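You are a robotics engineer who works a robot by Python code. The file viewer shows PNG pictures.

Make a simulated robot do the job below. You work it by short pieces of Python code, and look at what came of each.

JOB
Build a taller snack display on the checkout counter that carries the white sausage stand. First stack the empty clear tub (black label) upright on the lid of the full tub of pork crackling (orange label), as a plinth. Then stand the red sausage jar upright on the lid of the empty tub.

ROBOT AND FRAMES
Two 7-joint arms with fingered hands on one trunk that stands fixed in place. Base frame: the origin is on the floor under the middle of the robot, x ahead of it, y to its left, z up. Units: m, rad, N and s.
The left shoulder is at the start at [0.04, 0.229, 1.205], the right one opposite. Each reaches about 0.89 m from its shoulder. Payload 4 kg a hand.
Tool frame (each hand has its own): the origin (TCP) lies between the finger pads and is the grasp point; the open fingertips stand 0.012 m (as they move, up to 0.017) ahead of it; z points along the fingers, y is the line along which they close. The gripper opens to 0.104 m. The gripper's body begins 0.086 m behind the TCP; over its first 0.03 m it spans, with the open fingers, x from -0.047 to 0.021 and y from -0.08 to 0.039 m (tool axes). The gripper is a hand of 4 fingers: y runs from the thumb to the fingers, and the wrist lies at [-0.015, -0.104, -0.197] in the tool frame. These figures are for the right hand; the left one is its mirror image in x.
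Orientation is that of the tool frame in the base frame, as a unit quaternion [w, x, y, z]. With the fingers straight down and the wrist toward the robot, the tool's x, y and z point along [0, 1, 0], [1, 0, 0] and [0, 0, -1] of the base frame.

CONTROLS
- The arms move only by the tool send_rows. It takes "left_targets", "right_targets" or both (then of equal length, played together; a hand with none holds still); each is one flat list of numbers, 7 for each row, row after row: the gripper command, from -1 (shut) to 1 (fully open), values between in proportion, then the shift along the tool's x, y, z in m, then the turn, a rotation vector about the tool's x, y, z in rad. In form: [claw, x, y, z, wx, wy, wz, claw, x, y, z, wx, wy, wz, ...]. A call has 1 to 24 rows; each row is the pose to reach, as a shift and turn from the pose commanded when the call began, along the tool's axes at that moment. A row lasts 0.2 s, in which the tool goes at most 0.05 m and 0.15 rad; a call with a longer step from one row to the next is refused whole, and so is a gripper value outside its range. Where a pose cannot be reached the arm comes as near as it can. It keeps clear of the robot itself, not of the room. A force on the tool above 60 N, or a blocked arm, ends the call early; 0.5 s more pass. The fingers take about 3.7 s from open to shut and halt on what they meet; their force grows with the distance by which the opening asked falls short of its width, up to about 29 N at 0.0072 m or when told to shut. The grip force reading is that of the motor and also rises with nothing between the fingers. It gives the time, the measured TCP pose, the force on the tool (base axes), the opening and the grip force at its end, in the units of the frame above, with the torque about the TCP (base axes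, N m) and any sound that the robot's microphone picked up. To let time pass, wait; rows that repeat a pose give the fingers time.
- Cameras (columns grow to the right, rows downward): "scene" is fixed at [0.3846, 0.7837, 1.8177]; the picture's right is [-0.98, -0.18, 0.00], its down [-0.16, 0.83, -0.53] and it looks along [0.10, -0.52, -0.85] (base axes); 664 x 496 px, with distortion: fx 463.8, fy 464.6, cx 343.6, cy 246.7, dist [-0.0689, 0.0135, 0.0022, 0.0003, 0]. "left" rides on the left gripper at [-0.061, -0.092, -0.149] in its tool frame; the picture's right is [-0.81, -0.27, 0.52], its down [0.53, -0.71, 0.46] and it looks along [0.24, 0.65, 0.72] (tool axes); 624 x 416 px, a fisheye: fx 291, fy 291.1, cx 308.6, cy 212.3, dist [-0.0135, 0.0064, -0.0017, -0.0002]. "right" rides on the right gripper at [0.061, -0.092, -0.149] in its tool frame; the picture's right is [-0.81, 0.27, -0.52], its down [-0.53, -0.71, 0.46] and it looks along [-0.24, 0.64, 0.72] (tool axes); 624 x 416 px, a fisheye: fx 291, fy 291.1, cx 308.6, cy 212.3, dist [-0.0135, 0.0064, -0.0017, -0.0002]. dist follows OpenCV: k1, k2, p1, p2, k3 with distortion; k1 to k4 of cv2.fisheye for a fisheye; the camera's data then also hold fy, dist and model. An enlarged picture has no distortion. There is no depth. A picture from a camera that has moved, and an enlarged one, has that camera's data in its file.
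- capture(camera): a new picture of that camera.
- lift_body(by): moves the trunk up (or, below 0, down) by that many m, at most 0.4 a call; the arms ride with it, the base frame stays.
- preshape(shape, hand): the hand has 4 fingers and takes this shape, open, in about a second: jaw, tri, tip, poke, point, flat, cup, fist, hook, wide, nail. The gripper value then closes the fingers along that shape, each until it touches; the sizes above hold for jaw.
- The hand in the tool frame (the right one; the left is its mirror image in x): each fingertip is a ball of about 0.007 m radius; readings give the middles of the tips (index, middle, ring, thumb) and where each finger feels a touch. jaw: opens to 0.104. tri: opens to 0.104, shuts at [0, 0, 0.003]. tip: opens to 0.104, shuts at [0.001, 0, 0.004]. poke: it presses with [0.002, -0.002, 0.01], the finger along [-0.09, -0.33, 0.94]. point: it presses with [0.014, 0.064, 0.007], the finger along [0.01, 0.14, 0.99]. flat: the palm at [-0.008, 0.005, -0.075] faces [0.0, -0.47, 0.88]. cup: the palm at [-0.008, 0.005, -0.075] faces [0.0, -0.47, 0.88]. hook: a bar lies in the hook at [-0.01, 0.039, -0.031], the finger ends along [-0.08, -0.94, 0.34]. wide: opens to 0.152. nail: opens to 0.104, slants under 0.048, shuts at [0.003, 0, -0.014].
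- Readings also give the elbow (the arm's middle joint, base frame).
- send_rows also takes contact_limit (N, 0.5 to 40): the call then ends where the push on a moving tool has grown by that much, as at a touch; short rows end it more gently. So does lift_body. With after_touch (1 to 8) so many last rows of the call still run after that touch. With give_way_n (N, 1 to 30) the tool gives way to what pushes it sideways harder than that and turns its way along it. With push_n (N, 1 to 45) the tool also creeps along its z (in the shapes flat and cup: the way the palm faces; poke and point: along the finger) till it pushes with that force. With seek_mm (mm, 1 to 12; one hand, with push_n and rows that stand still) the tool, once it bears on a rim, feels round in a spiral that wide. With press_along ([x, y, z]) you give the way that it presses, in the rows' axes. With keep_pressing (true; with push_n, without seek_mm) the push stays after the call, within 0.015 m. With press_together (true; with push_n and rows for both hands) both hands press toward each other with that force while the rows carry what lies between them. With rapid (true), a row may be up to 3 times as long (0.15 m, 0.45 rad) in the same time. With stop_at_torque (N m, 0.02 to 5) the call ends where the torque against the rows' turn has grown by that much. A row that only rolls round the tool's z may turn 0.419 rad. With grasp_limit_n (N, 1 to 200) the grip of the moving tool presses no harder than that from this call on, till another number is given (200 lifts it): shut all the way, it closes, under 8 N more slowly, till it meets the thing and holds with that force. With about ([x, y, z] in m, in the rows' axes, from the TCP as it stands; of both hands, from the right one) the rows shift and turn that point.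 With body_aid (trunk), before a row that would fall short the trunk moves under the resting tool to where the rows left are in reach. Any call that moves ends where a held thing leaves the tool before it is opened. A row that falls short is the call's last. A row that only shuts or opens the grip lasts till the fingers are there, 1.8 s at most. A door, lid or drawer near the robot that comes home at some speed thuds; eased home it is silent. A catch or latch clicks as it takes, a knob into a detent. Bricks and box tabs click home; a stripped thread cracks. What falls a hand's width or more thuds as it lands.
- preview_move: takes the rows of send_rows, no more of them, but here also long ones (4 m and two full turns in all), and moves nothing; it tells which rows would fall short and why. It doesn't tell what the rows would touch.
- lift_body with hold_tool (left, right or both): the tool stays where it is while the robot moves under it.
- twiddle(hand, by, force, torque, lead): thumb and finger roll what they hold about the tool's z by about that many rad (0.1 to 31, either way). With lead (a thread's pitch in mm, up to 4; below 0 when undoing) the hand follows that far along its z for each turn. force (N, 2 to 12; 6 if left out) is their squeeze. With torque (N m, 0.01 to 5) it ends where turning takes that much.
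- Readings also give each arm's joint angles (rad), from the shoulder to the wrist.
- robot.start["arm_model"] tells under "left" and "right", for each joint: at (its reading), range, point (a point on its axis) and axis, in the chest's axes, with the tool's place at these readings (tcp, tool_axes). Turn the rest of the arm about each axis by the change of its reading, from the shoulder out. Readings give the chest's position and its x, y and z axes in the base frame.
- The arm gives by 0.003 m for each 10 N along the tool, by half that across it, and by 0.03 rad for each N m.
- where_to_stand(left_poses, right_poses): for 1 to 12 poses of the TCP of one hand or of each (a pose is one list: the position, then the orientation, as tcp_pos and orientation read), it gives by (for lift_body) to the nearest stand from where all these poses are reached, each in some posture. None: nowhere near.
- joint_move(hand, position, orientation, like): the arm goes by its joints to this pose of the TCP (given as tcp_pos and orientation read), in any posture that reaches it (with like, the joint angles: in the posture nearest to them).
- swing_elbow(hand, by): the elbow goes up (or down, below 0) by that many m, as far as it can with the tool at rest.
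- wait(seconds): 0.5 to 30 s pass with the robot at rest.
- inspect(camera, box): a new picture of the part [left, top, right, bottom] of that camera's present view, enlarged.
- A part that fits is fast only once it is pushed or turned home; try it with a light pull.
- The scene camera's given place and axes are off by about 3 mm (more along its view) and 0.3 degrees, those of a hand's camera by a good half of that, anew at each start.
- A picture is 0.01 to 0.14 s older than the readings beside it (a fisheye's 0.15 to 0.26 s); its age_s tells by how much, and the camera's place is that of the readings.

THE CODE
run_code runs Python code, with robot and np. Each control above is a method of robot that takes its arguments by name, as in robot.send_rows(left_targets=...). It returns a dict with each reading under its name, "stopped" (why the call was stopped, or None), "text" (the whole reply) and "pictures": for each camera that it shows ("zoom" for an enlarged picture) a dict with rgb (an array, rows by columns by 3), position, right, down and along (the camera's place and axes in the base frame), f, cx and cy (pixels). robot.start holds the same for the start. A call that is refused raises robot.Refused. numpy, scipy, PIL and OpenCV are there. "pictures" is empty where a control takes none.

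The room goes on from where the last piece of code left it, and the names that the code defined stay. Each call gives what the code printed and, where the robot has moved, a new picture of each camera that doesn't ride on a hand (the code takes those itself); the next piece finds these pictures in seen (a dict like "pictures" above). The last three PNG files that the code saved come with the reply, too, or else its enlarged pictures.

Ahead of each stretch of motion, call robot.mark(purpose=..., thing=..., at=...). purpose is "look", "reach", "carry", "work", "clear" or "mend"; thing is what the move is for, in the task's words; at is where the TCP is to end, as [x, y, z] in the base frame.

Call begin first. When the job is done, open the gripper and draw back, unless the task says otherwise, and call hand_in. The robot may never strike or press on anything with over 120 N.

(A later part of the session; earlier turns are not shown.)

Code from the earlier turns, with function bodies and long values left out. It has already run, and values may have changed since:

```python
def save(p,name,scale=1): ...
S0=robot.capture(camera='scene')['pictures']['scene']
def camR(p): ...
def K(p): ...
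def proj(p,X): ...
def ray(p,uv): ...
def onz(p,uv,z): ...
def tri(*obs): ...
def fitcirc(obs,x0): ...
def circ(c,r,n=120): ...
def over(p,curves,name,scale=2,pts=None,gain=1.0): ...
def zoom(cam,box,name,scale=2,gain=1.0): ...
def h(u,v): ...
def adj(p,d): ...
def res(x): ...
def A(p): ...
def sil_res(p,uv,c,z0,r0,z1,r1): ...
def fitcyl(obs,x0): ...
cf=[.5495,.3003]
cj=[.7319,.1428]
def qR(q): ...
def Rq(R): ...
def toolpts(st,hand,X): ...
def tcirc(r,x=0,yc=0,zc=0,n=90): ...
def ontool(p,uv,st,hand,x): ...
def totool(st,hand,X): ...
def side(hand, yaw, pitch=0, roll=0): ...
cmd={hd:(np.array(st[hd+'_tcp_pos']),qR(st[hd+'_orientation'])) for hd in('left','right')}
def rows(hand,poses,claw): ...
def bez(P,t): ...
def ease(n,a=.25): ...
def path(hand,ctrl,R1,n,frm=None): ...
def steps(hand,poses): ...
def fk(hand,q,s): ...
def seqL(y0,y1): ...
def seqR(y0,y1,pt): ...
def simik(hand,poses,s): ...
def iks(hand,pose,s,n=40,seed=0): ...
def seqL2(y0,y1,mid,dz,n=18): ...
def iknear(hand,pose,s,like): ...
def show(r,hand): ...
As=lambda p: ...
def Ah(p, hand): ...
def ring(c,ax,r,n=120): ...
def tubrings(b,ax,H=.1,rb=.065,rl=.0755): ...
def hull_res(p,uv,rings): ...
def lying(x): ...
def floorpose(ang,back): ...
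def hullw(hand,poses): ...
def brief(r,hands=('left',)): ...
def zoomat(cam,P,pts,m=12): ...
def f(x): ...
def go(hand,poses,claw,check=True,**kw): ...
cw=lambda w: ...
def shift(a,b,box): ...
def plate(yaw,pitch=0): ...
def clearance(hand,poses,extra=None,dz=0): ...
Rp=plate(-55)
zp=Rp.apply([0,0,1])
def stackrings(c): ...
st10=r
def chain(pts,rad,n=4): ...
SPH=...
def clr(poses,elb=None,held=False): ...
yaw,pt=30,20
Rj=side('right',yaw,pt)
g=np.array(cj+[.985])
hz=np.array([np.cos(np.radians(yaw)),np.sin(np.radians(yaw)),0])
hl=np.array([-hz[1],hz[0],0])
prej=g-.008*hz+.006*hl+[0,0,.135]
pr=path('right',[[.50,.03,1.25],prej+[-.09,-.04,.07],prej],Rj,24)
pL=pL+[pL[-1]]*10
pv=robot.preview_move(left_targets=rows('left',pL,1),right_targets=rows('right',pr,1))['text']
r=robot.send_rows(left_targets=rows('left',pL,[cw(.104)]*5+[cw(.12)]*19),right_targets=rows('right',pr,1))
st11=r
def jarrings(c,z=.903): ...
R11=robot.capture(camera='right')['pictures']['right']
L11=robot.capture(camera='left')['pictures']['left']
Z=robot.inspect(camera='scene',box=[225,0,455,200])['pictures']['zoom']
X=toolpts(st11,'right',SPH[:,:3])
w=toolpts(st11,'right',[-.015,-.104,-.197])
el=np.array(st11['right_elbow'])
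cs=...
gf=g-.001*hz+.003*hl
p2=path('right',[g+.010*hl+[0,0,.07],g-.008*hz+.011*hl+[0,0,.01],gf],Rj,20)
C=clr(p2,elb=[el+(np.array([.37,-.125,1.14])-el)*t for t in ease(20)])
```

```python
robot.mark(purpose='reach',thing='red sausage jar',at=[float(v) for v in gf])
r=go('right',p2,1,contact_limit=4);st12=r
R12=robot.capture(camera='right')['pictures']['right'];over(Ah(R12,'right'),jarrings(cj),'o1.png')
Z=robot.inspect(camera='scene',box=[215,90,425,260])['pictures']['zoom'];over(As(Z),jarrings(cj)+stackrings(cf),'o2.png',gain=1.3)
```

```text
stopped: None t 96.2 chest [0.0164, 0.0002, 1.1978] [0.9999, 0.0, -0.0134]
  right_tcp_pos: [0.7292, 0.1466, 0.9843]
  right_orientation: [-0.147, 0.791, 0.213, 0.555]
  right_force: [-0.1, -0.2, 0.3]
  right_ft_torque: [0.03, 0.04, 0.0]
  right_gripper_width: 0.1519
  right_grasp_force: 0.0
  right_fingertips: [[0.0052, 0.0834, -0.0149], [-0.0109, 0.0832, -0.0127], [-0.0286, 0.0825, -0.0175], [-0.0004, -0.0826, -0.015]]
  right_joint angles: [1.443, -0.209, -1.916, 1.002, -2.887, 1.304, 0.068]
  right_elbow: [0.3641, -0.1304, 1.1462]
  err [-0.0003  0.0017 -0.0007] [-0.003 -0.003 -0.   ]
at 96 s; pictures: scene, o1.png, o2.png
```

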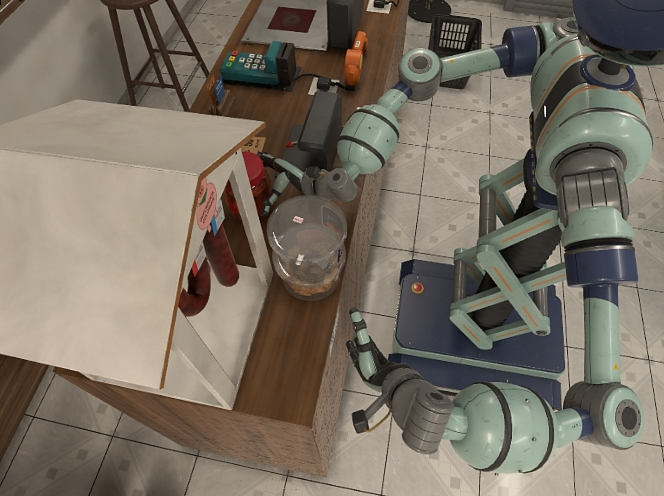

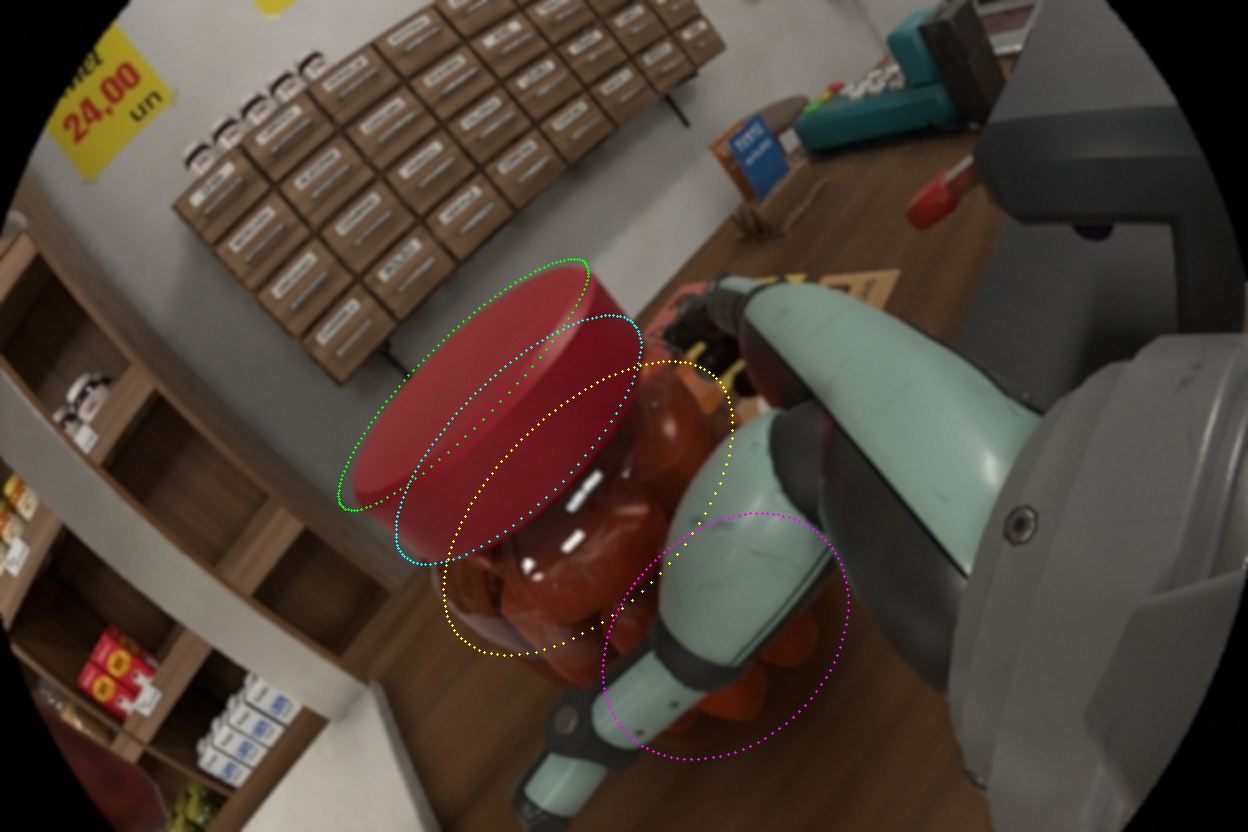

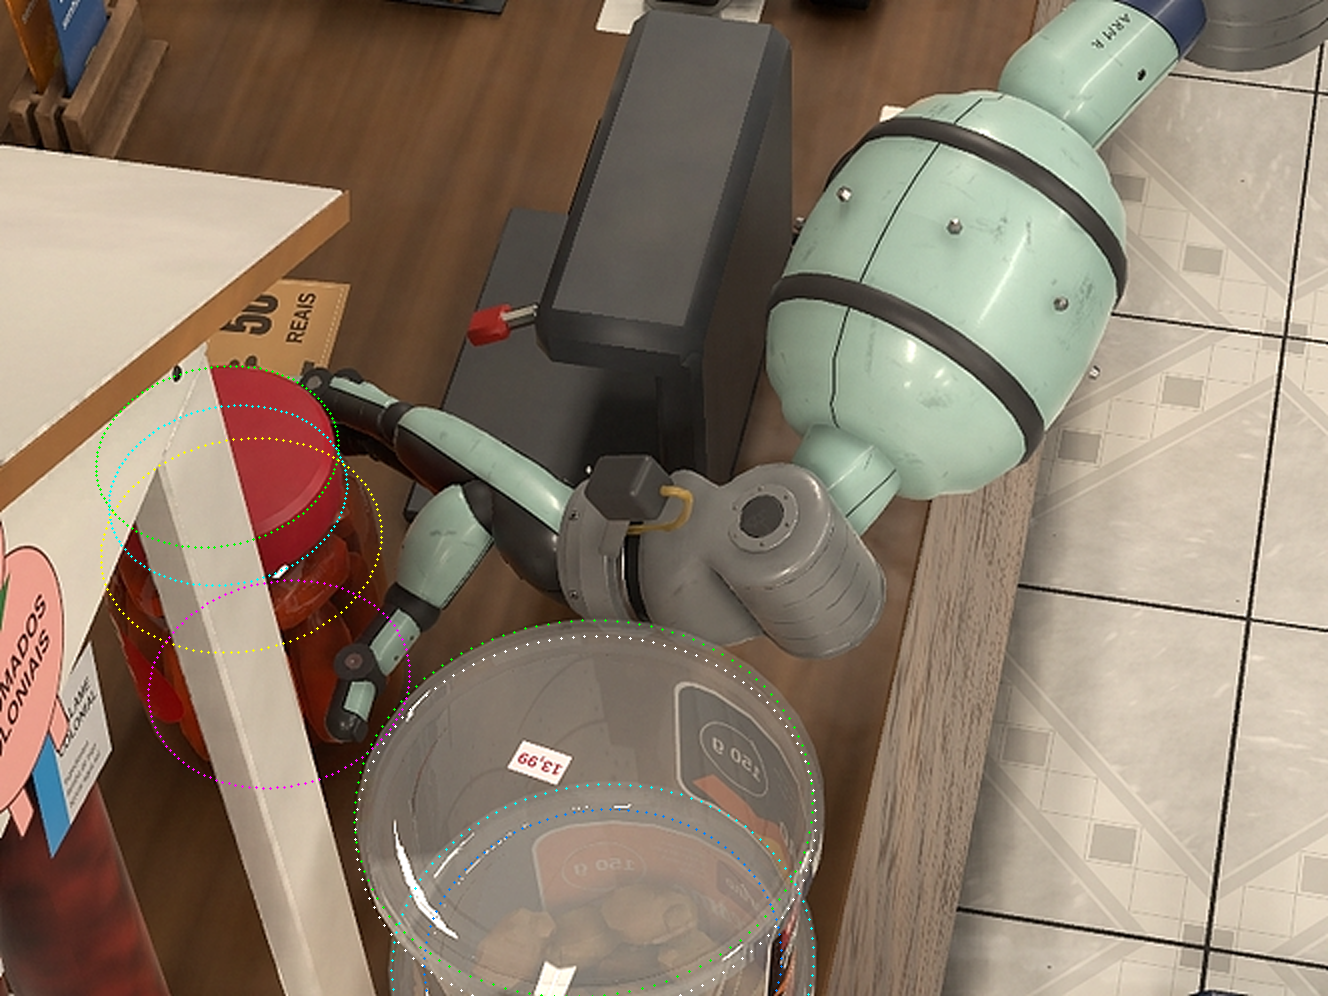

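```python
r=go('right',[cmd['right']],-1,check=False,grasp_limit_n=28);st13=r
R13=robot.capture(camera='right')['pictures']['right'];over(Ah(R13,'right'),jarrings(cj),'o1.png')
BOXR=[150,110,400,360]
ZR13=robot.inspect(camera='right',box=BOXR)['pictures']['zoom'];over(Ah(ZR13,'right'),jarrings(cj),'o2.png',gain=1.6)
```

```text
stopped: None t 99.3 chest [0.0164, 0.0001, 1.1978] [0.9999, 0.0, -0.0134]
  right_tcp_pos: [0.7292, 0.1461, 0.9845]
  right_orientation: [-0.145, 0.792, 0.213, 0.554]
  right_force: [0.4, -1.3, 0.3]
  right_mean force: [0.17, -0.8, 0.16]
  right_ft_torque: [-0.12, -0.06, -0.04]
  right_gripper_width: 0.1179
  right_grasp_force: 28.3
  right_fingertips: [[0.0052, 0.0661, -0.002], [-0.0104, 0.0659, -0.0006], [-0.0282, 0.0632, -0.0022], [0.0001, -0.0515, 0.0032]]
  right_touch: [[0.0067, 0.0608, -0.0051], [-0.0106, 0.0614, 0.001], [-0.0276, 0.0591, -0.0002], [0.0004, -0.0478, -0.0017]]
  right_joint angles: [1.443, -0.211, -1.916, 1.0, -2.885, 1.307, 0.066]
  right_elbow: [0.3641, -0.1304, 1.1462]
  err [-0.0003  0.0012 -0.0005] [-0.007 -0.001 -0.003]
at 99 s; pictures: scene, o1.png, o2.png
```

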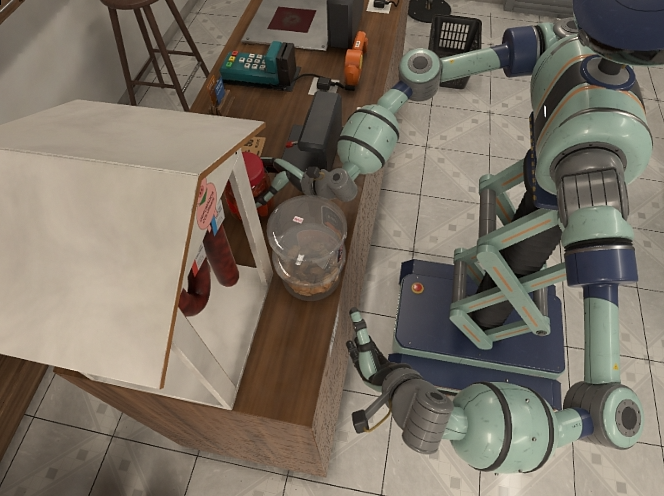

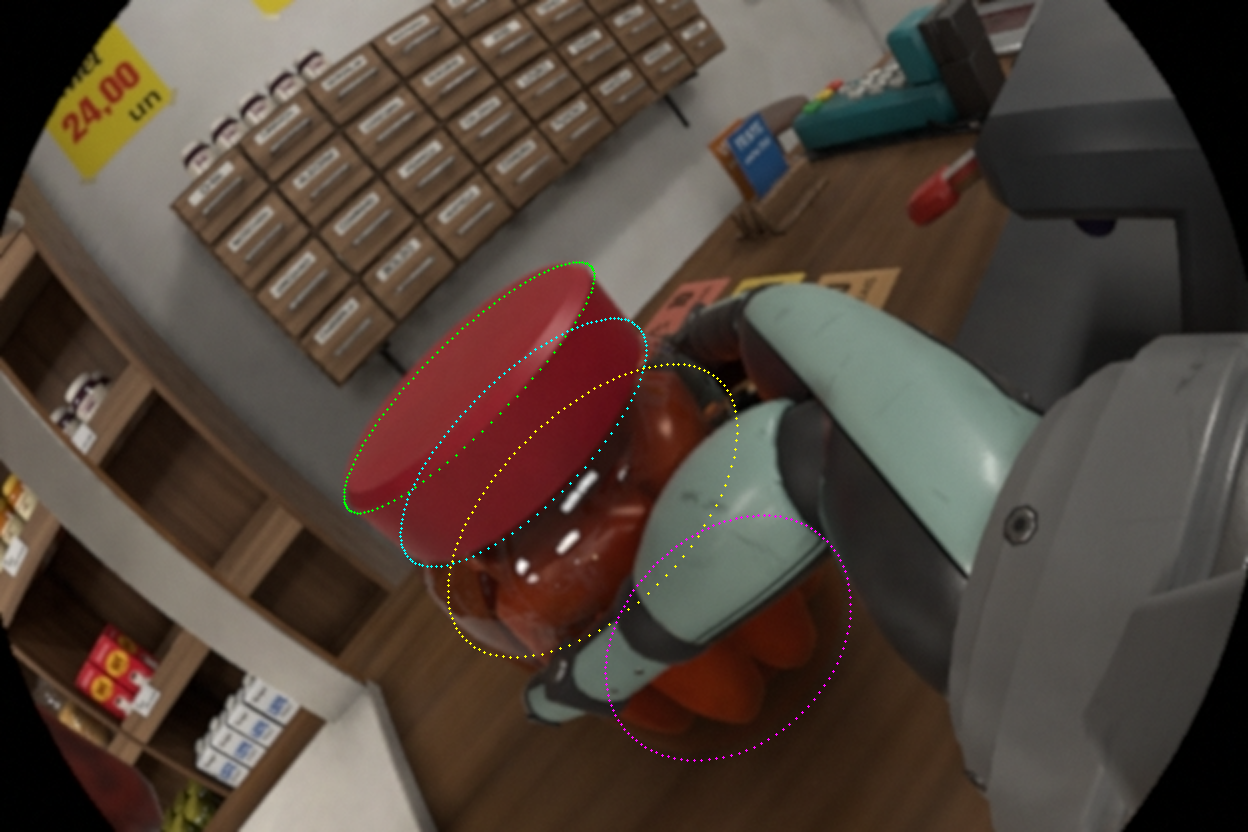

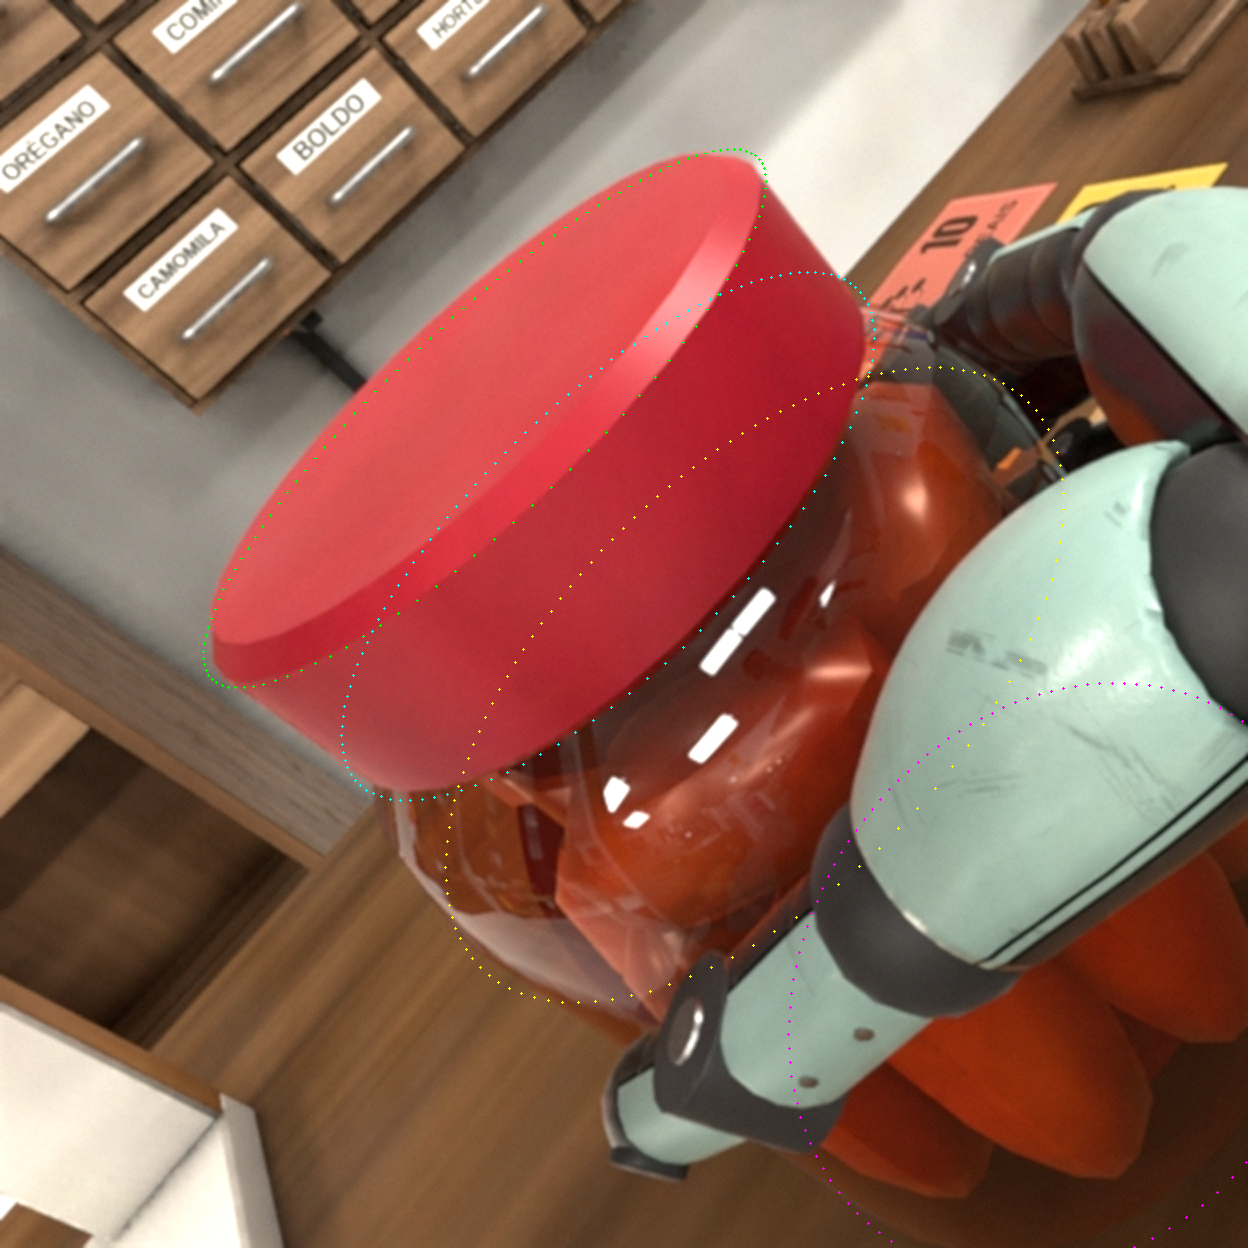

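```python
cjr=[.7325,.1425]
JB=totool(st13,'right',cjr+[.903]);print(JB)
JP=totool(st13,'right',np.vstack(jarrings(cjr)+[circ(cjr+[.903],.05)]))[::4]
cs_=[.5485,.2998]
robot.mark(purpose='carry',thing='red sausage jar',at=[cs_[0],cs_[1],1.177])
r=go('right',path('right',[gf+[0,0,.025]],Rj,6),-1);st14=r
ZR14=robot.inspect(camera='right',box=BOXR)['pictures']['zoom'];over(Ah(ZR14,'right'),[toolpts(r,'right',totool(st13,'right',c)) for c in jarrings(cjr)],'o2.png',gain=1.6)
for y1 in(40,50,60):
    Rk=side('right',y1,20);pk=np.array(cs_+[1.095])-Rk.apply(JB)
    pc=path('right',[gf+[0,.005,.16],gf+[-.03,-.01,.25],gf+[-.15,-.01,.24],pk+[0,-.06,.04],pk+[0,0,.025]],Rk,36)
    zk=Rk.apply([0,0,1])
    print(y1,steps('right',pc),clr(pc,held=JP).min(0),robot.preview_move(right_targets=rows('right',pc[1::2]+[(pk,Rk),(pk-.06*zk,Rk),(pk-.13*zk,Rk)],-1))['text'].split('\n')[0])
    if y1==50:
        print(np.c_[[p for p,R in pc],clr(pc,held=JP)[:,1:5]][1::2].round(3));simik('right',pc[5::6]+[(pk,Rk),(pk-.13*zk,Rk)],st14)
```

```text
[-0.0762  0.0042  0.0291]
stopped: None t 101.5 chest [0.0167, -0.0016, 1.1973] [0.9999, 0.0, -0.0147]
  right_tcp_pos: [0.7293, 0.1455, 1.0099]
  right_orientation: [-0.149, 0.792, 0.212, 0.552]
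  right_force: [0.4, -0.9, -8.7]
  right_ft_torque: [0.02, 0.09, 0.0]
  right_gripper_width: 0.1065
  right_grasp_force: 28.4
  right_fingertips: [[0.0048, 0.0655, -0.0025], [-0.012, 0.0658, -0.0009], [-0.0287, 0.063, -0.0028], [-0.0009, -0.0513, 0.0032]]
  right_touch: [[0.0049, 0.0619, -0.004], [-0.0117, 0.061, 0.0019], [-0.0282, 0.059, 0.0005], [-0.0008, -0.0472, -0.0056]]
  right_joint angles: [1.491, -0.187, -1.888, 1.058, -2.854, 1.33, 0.038]
  right_elbow: [0.3741, -0.1397, 1.1594]
  err [-0.0002  0.0006 -0.0001] [-0.     0.004  0.001]
40 (np.float64(0.015037867043673915), 0.006308454789488752) [0.027 0.021 0.032 0.006 0.024 0.   ] right hand would fall short: row 18, 19 (row 18: joint 2 at its end (1 is at the shoulder); short by 0.006 m and 0.0 rad; another posture of the arm reaches the last pose; with body_aid the robot looks for a place from which the rows are in reach)
50 (np.float64(0.015029282217131183), 0.012616909578977478) [0.027 0.02  0.032 0.006 0.024 0.   ] every row is in reach
[[0.73  0.145 1.015 0.021 0.085 0.153 0.033]
 [0.729 0.145 1.027 0.021 0.086 0.143 0.035]
 [0.729 0.146 1.045 0.02  0.086 0.13  0.038]
 [0.727 0.146 1.069 0.027 0.087 0.115 0.046]
 [0.722 0.145 1.098 0.045 0.089 0.101 0.061]
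 [0.713 0.145 1.127 0.064 0.091 0.095 0.064]
 [0.701 0.145 1.154 0.072 0.092 0.083 0.074]
 [0.683 0.147 1.178 0.079 0.094 0.067 0.077]
 [0.66  0.152 1.196 0.09  0.097 0.054 0.065]
 [0.634 0.162 1.209 0.104 0.091 0.042 0.05 ]
 [0.609 0.176 1.215 0.118 0.078 0.026 0.04 ]
 [0.586 0.196 1.217 0.134 0.065 0.012 0.039]
 [0.568 0.22  1.215 0.152 0.052 0.007 0.038]
 [0.555 0.246 1.212 0.173 0.042 0.01  0.034]
 [0.548 0.268 1.208 0.192 0.037 0.017 0.031]
 [0.545 0.285 1.205 0.203 0.033 0.021 0.027]
 [0.545 0.296 1.203 0.209 0.032 0.023 0.025]
 [0.544 0.302 1.202 0.212 0.032 0.024 0.024]]
[ 1.56 -0.15 -1.85  1.13 -2.81  1.33 -0.01] el [ 0.38 -0.15  1.18] wr [0.5  0.13 1.11]
[ 1.69 -0.06 -1.76  1.3  -2.72  1.35 -0.11] el [ 0.38 -0.18  1.23] wr [0.48 0.12 1.19]
[ 1.82  0.01 -1.67  1.52 -2.62  1.44 -0.16] el [ 0.38 -0.2   1.28] wr [0.43 0.11 1.26]
[ 1.87 -0.06 -1.62  1.64 -2.58  1.56 -0.13] el [ 0.37 -0.18  1.3 ] wr [0.36 0.14 1.28]
[ 1.86 -0.23 -1.61  1.53 -2.58  1.55 -0.13] el [ 0.36 -0.12  1.29] wr [0.33 0.19 1.27]
[ 1.85 -0.31 -1.61  1.43 -2.59  1.51 -0.14] el [ 0.35 -0.1   1.28] wr [0.33 0.22 1.26]
[ 1.81 -0.32 -1.66  1.44 -2.62  1.51 -0.1 ] el [ 0.35 -0.09  1.27] wr [0.33 0.22 1.24]
[ 1.91 -0.09 -1.53  1.95 -2.52  1.79 -0.03] el [ 0.36 -0.17  1.31] wr [0.25 0.13 1.28]
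60 (np.float64(0.015017033759943406), 0.018925364368466136) [0.027 0.02  0.032 0.005 0.024 0.   ] every row is in reach
at 102 s; pictures: scene, o2.png
```

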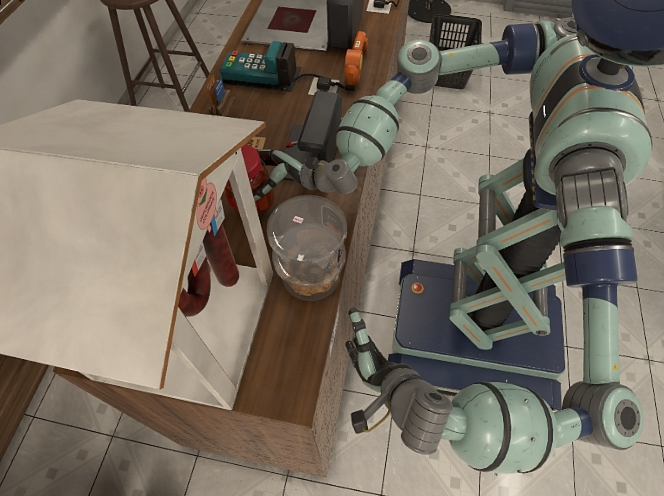

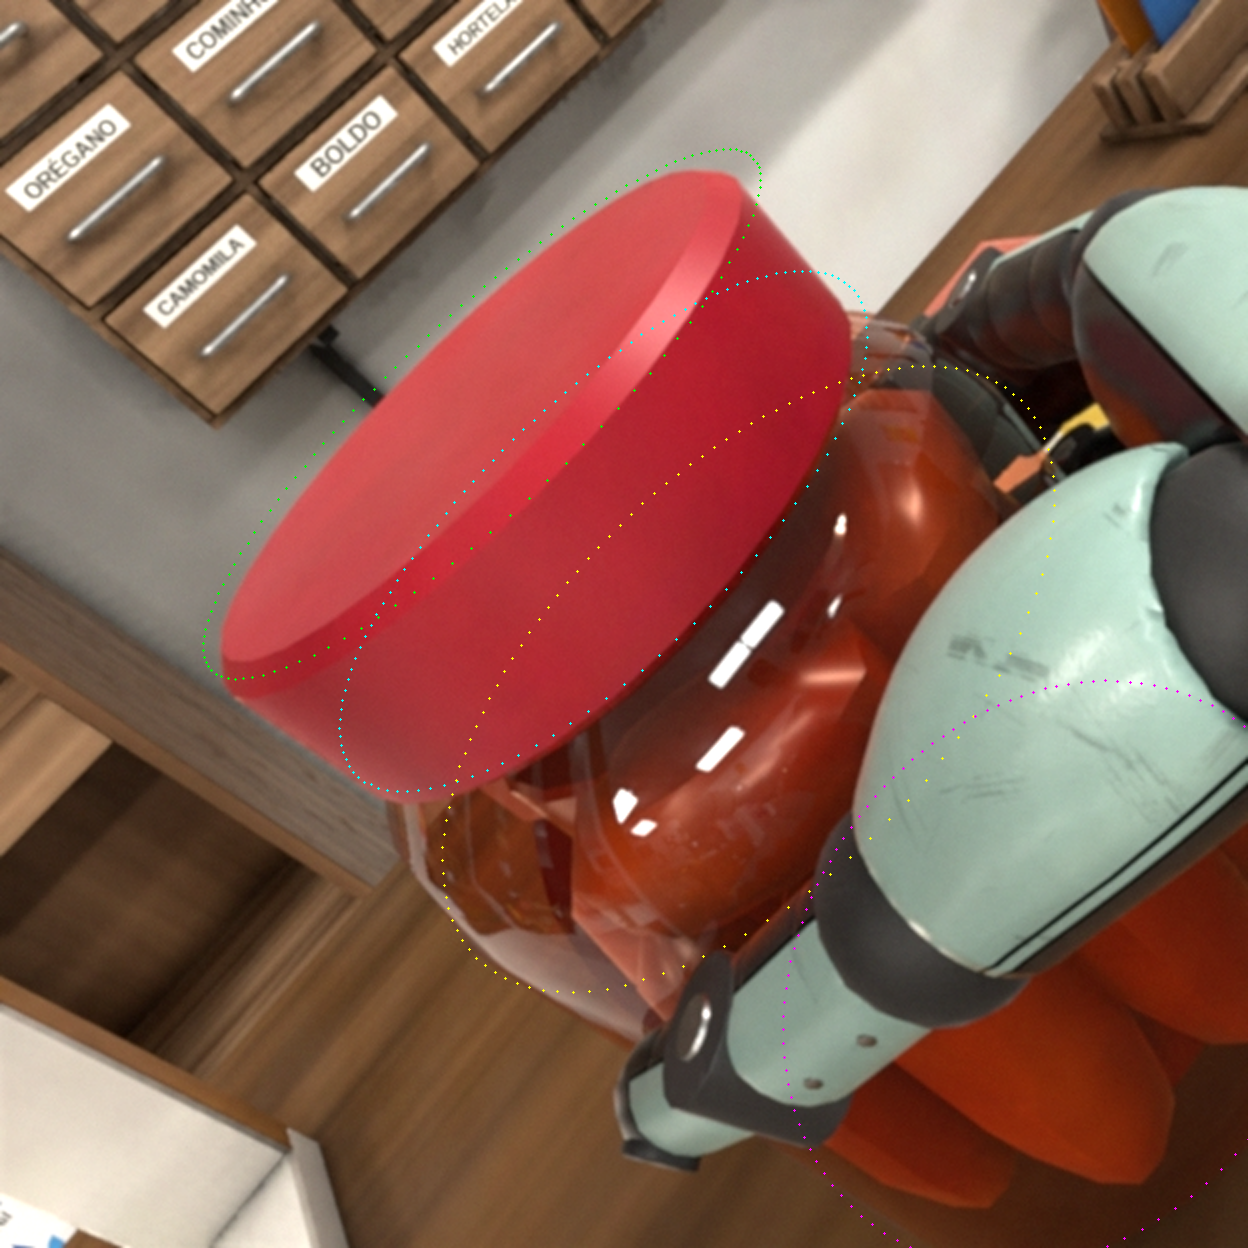

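```python
Rk=side('right',52,20);pk=np.array(cs_+[1.095])-Rk.apply(JB)
pc=path('right',[[.735,.15,1.15],[.70,.12,1.24],[.55,.10,1.215],[.48,.16,1.21],[.51,.26,1.215],pk+[0,0,.02]],Rk,24)
C=clr(pc,held=JP);print(C.min(0),steps('right',pc));print(np.c_[[p for p,R in pc],C[:,1:5]].round(3))
assert C[:,1:5].min()>.017
robot.mark(purpose='carry',thing='red sausage jar',at=[float(v) for v in pk])
r=go('right',pc,-1);st15=r
jr=[toolpts(r,'right',totool(st13,'right',c)) for c in jarrings(cjr)+[circ(cjr+[.903],.048)]]
ZR15=robot.inspect(camera='right',box=BOXR)['pictures']['zoom'];over(Ah(ZR15,'right'),jr,'o1.png',gain=1.6)
ZS15=zoomat('scene',S0,np.vstack(jr+stackrings(cs_)),8);over(As(ZS15),jr+[circ(cs_+[1.095],.0755)],'o2.png',gain=1.5)
L15=robot.capture(camera='left')['pictures']['left'];over(Ah(L15,'left'),jr+[circ(cs_+[1.095],.0755)],'o3.png',gain=1.2)
```

```text
[0.029 0.021 0.032 0.027 0.019 0.   ] (np.float64(0.025909530014511677), 0.020817900805312737)
[[0.73  0.145 1.014 0.021 0.085 0.154 0.033]
 [0.73  0.145 1.022 0.021 0.086 0.147 0.034]
 [0.73  0.145 1.034 0.021 0.086 0.138 0.036]
 [0.729 0.145 1.05  0.021 0.087 0.126 0.039]
 [0.728 0.145 1.07  0.027 0.088 0.114 0.047]
 [0.724 0.143 1.094 0.042 0.091 0.103 0.062]
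 [0.717 0.141 1.119 0.059 0.095 0.099 0.065]
 [0.706 0.138 1.142 0.061 0.099 0.097 0.072]
 [0.69  0.134 1.162 0.064 0.104 0.085 0.082]
 [0.671 0.132 1.179 0.066 0.11  0.079 0.081]
 [0.648 0.132 1.192 0.073 0.12  0.074 0.073]
 [0.624 0.133 1.202 0.082 0.12  0.071 0.065]
 [0.6   0.138 1.208 0.089 0.118 0.066 0.055]
 [0.575 0.146 1.211 0.097 0.116 0.062 0.047]
 [0.553 0.159 1.213 0.106 0.112 0.061 0.039]
 [0.535 0.178 1.213 0.12  0.106 0.058 0.035]
 [0.523 0.2   1.211 0.138 0.097 0.054 0.034]
 [0.518 0.226 1.21  0.159 0.084 0.05  0.032]
 [0.52  0.249 1.207 0.178 0.07  0.045 0.03 ]
 [0.526 0.268 1.205 0.192 0.057 0.04  0.027]
 [0.532 0.282 1.202 0.2   0.047 0.035 0.024]
 [0.538 0.292 1.2   0.205 0.039 0.03  0.022]
 [0.542 0.299 1.198 0.208 0.034 0.028 0.02 ]
 [0.544 0.301 1.197 0.209 0.032 0.027 0.019]]
stopped: None t 106.7 chest [0.0163, -0.0014, 1.1971] [0.9999, 0.0, -0.0144]
  right_tcp_pos: [0.5412, 0.3016, 1.1959]
  right_orientation: [-0.254, 0.737, 0.358, 0.513]
  right_force: [-0.3, -0.1, -10.1]
  right_ft_torque: [0.0, 0.1, -0.01]
  right_gripper_width: 0.1055
  right_grasp_force: 28.3
  right_fingertips: [[0.0048, 0.0655, -0.0025], [-0.0122, 0.0647, -0.0002], [-0.0287, 0.063, -0.0028], [-0.0009, -0.0513, 0.0032]]
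  right_touch: [[0.0053, 0.0611, -0.0031], [-0.0119, 0.0608, 0.0015], [-0.0283, 0.0582, 0.0001], [0.0004, -0.046, -0.0052]]
  right_joint angles: [1.862, -0.297, -1.649, 1.471, -2.587, 1.473, -0.108]
  right_elbow: [0.3482, -0.0986, 1.2871]
  err [-0.0032  0.0002 -0.0007] [0.003 0.007 0.002]
at 107 s; pictures: scene, o1.png, o2.png, o3.png
```

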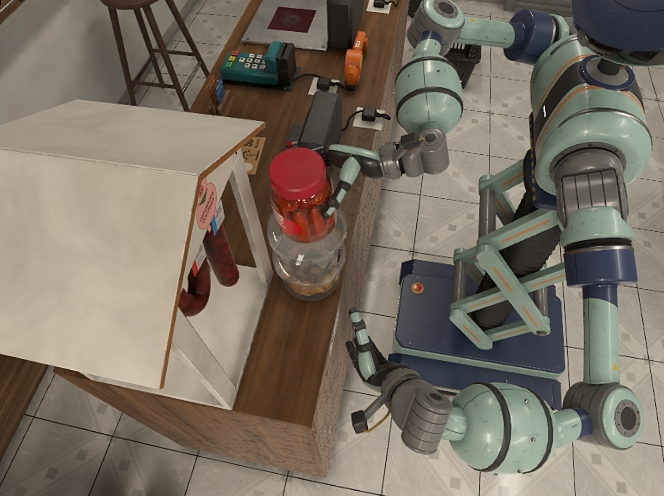

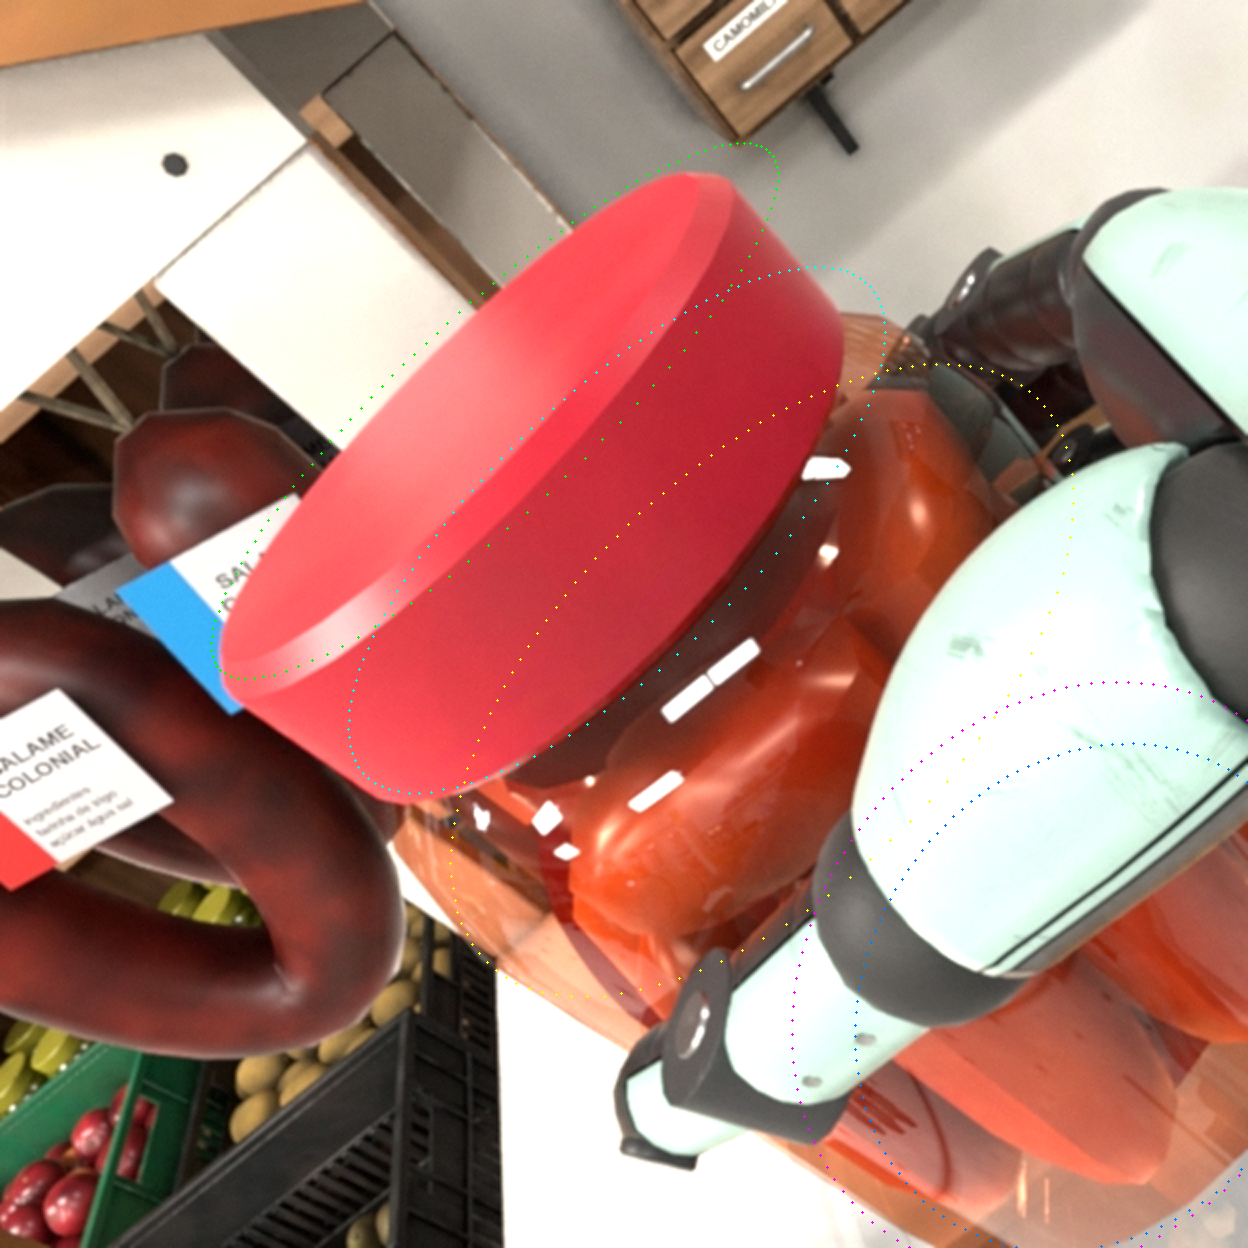

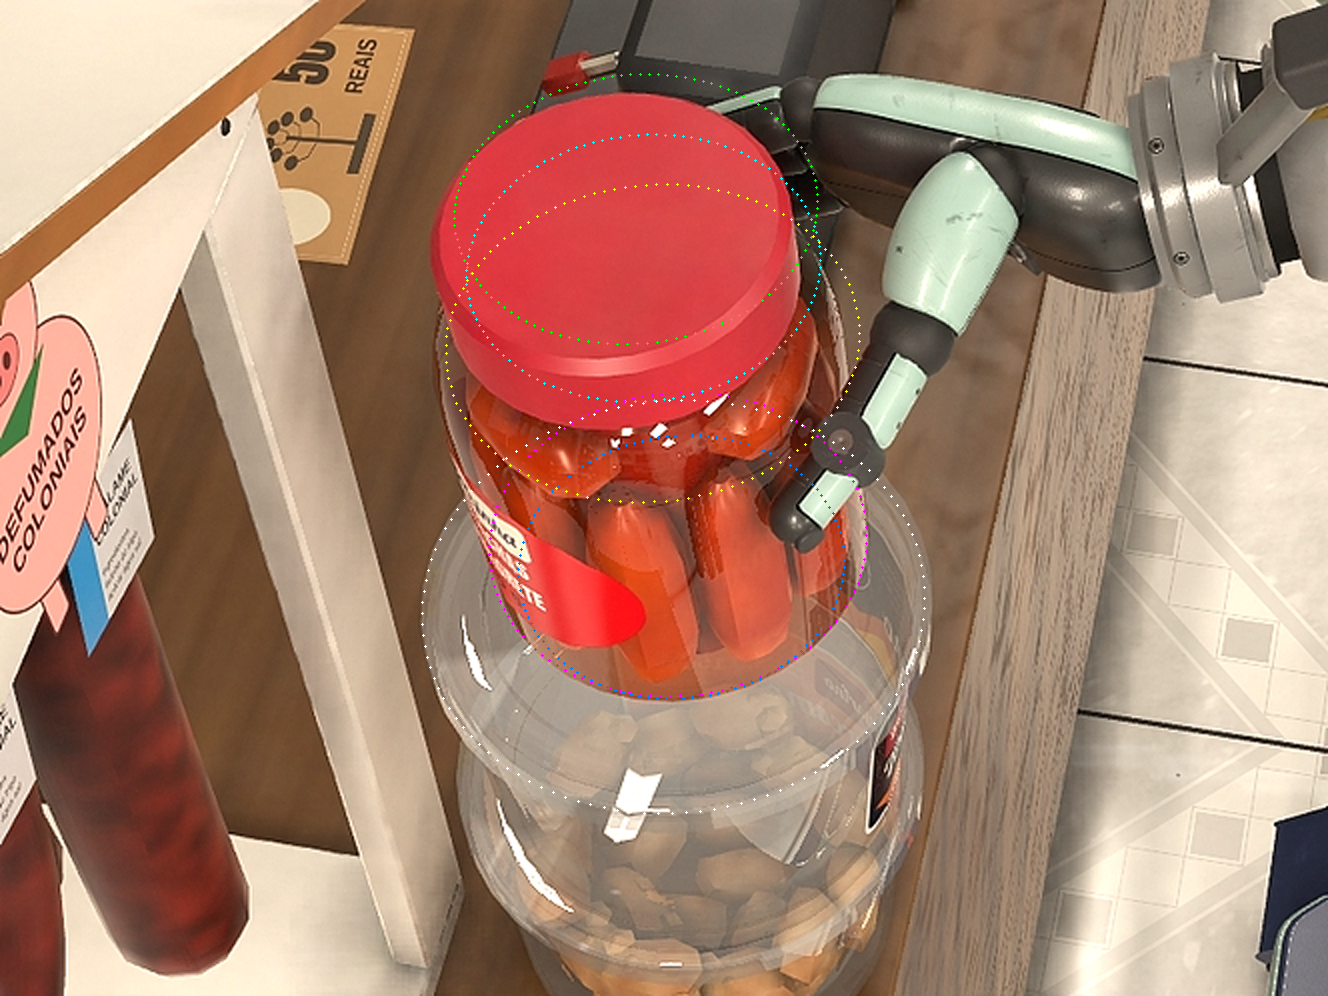

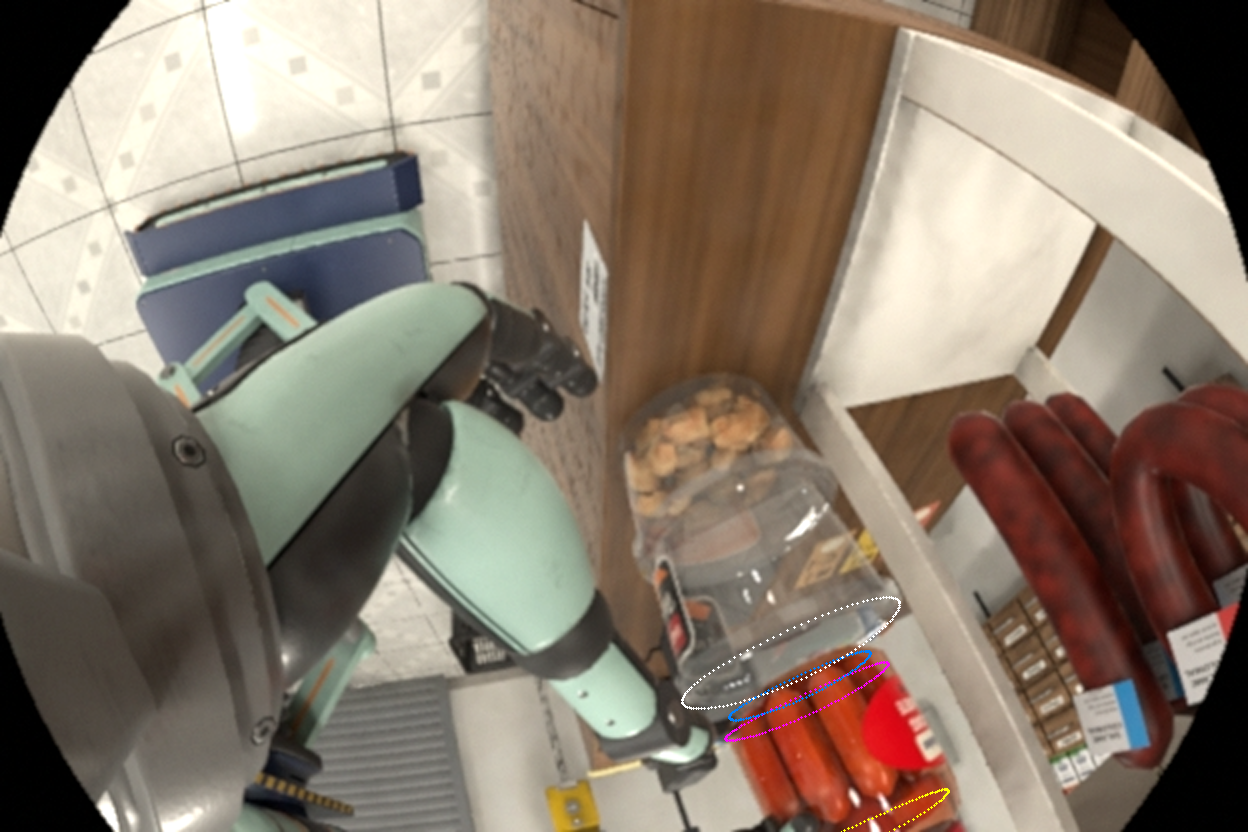

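```python
hk=np.array([np.cos(np.radians(52)),np.sin(np.radians(52)),0])
JB2=JB+Rk.inv().apply(-.001*hk+[0,0,-.0015])
Rk2=side('right',52,17.5);pk2=np.array(cs_+[1.095])-Rk2.apply(JB2)+[.002,0,0]
pd=path('right',[pk2+[0,0,.006]],Rk2,6)+[(pk2+[0,0,z],Rk2) for z in np.arange(.005,-.0081,-.001)]
r=go('right',pd,-1,contact_limit=7);st16=r
print(pk2)
jr=jarrings(cs_,1.095)
ZS16=zoomat('scene',S0,np.vstack(jr+stackrings(cs_)),8);over(As(ZS16),jr+[circ(cs_+[1.095],.0755)],'o2.png',gain=1.5)
ZL16=robot.inspect(camera='left',box=[320,270,490,416])['pictures']['zoom'];over(Ah(ZL16,'left'),jr+[circ(cs_+[1.095],.0755)],'o3.png',gain=1.2)
```

```text
stopped: stopped in row 13 (right hand): the force on the tool changed by as much as was asked; the commanded pose now lies on the row's line, as far along as the tool got t 109.9 chest [0.0162, 0.0004, 1.1967] [0.9999, 0.0, -0.0136]
  right_tcp_pos: [0.542, 0.2982, 1.1799]
  right_orientation: [-0.256, 0.724, 0.357, 0.531]
  right_force: [0.2, -0.2, -3.6]
  right_ft_torque: [-0.09, -0.05, 0.0]
  right_gripper_width: 0.1054
  right_grasp_force: 27.8
  right_fingertips: [[0.0059, 0.0662, -0.0018], [-0.0118, 0.0662, 0.0002], [-0.028, 0.0623, -0.0021], [0.0001, -0.0513, 0.0036]]
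  right_touch: [[0.0064, 0.0618, -0.0029], [-0.011, 0.0612, 0.0018], [-0.0281, 0.0593, -0.0005], [0.0012, -0.0458, -0.0045]]
  right_joint angles: [1.831, -0.29, -1.695, 1.499, -2.66, 1.475, -0.042]
  right_elbow: [0.3531, -0.1031, 1.2735]
  stopped in row 13 (right hand): the force on the tool changed by as much as was asked; the commanded pose now lies on the row's line, as far along as the tool got
  err [-0.0028 -0.0011  0.0099] [-0.008 -0.004  0.002]
[0.54478573 0.299308   1.17796596]
at 110 s; pictures: scene, o2.png, o3.png
```

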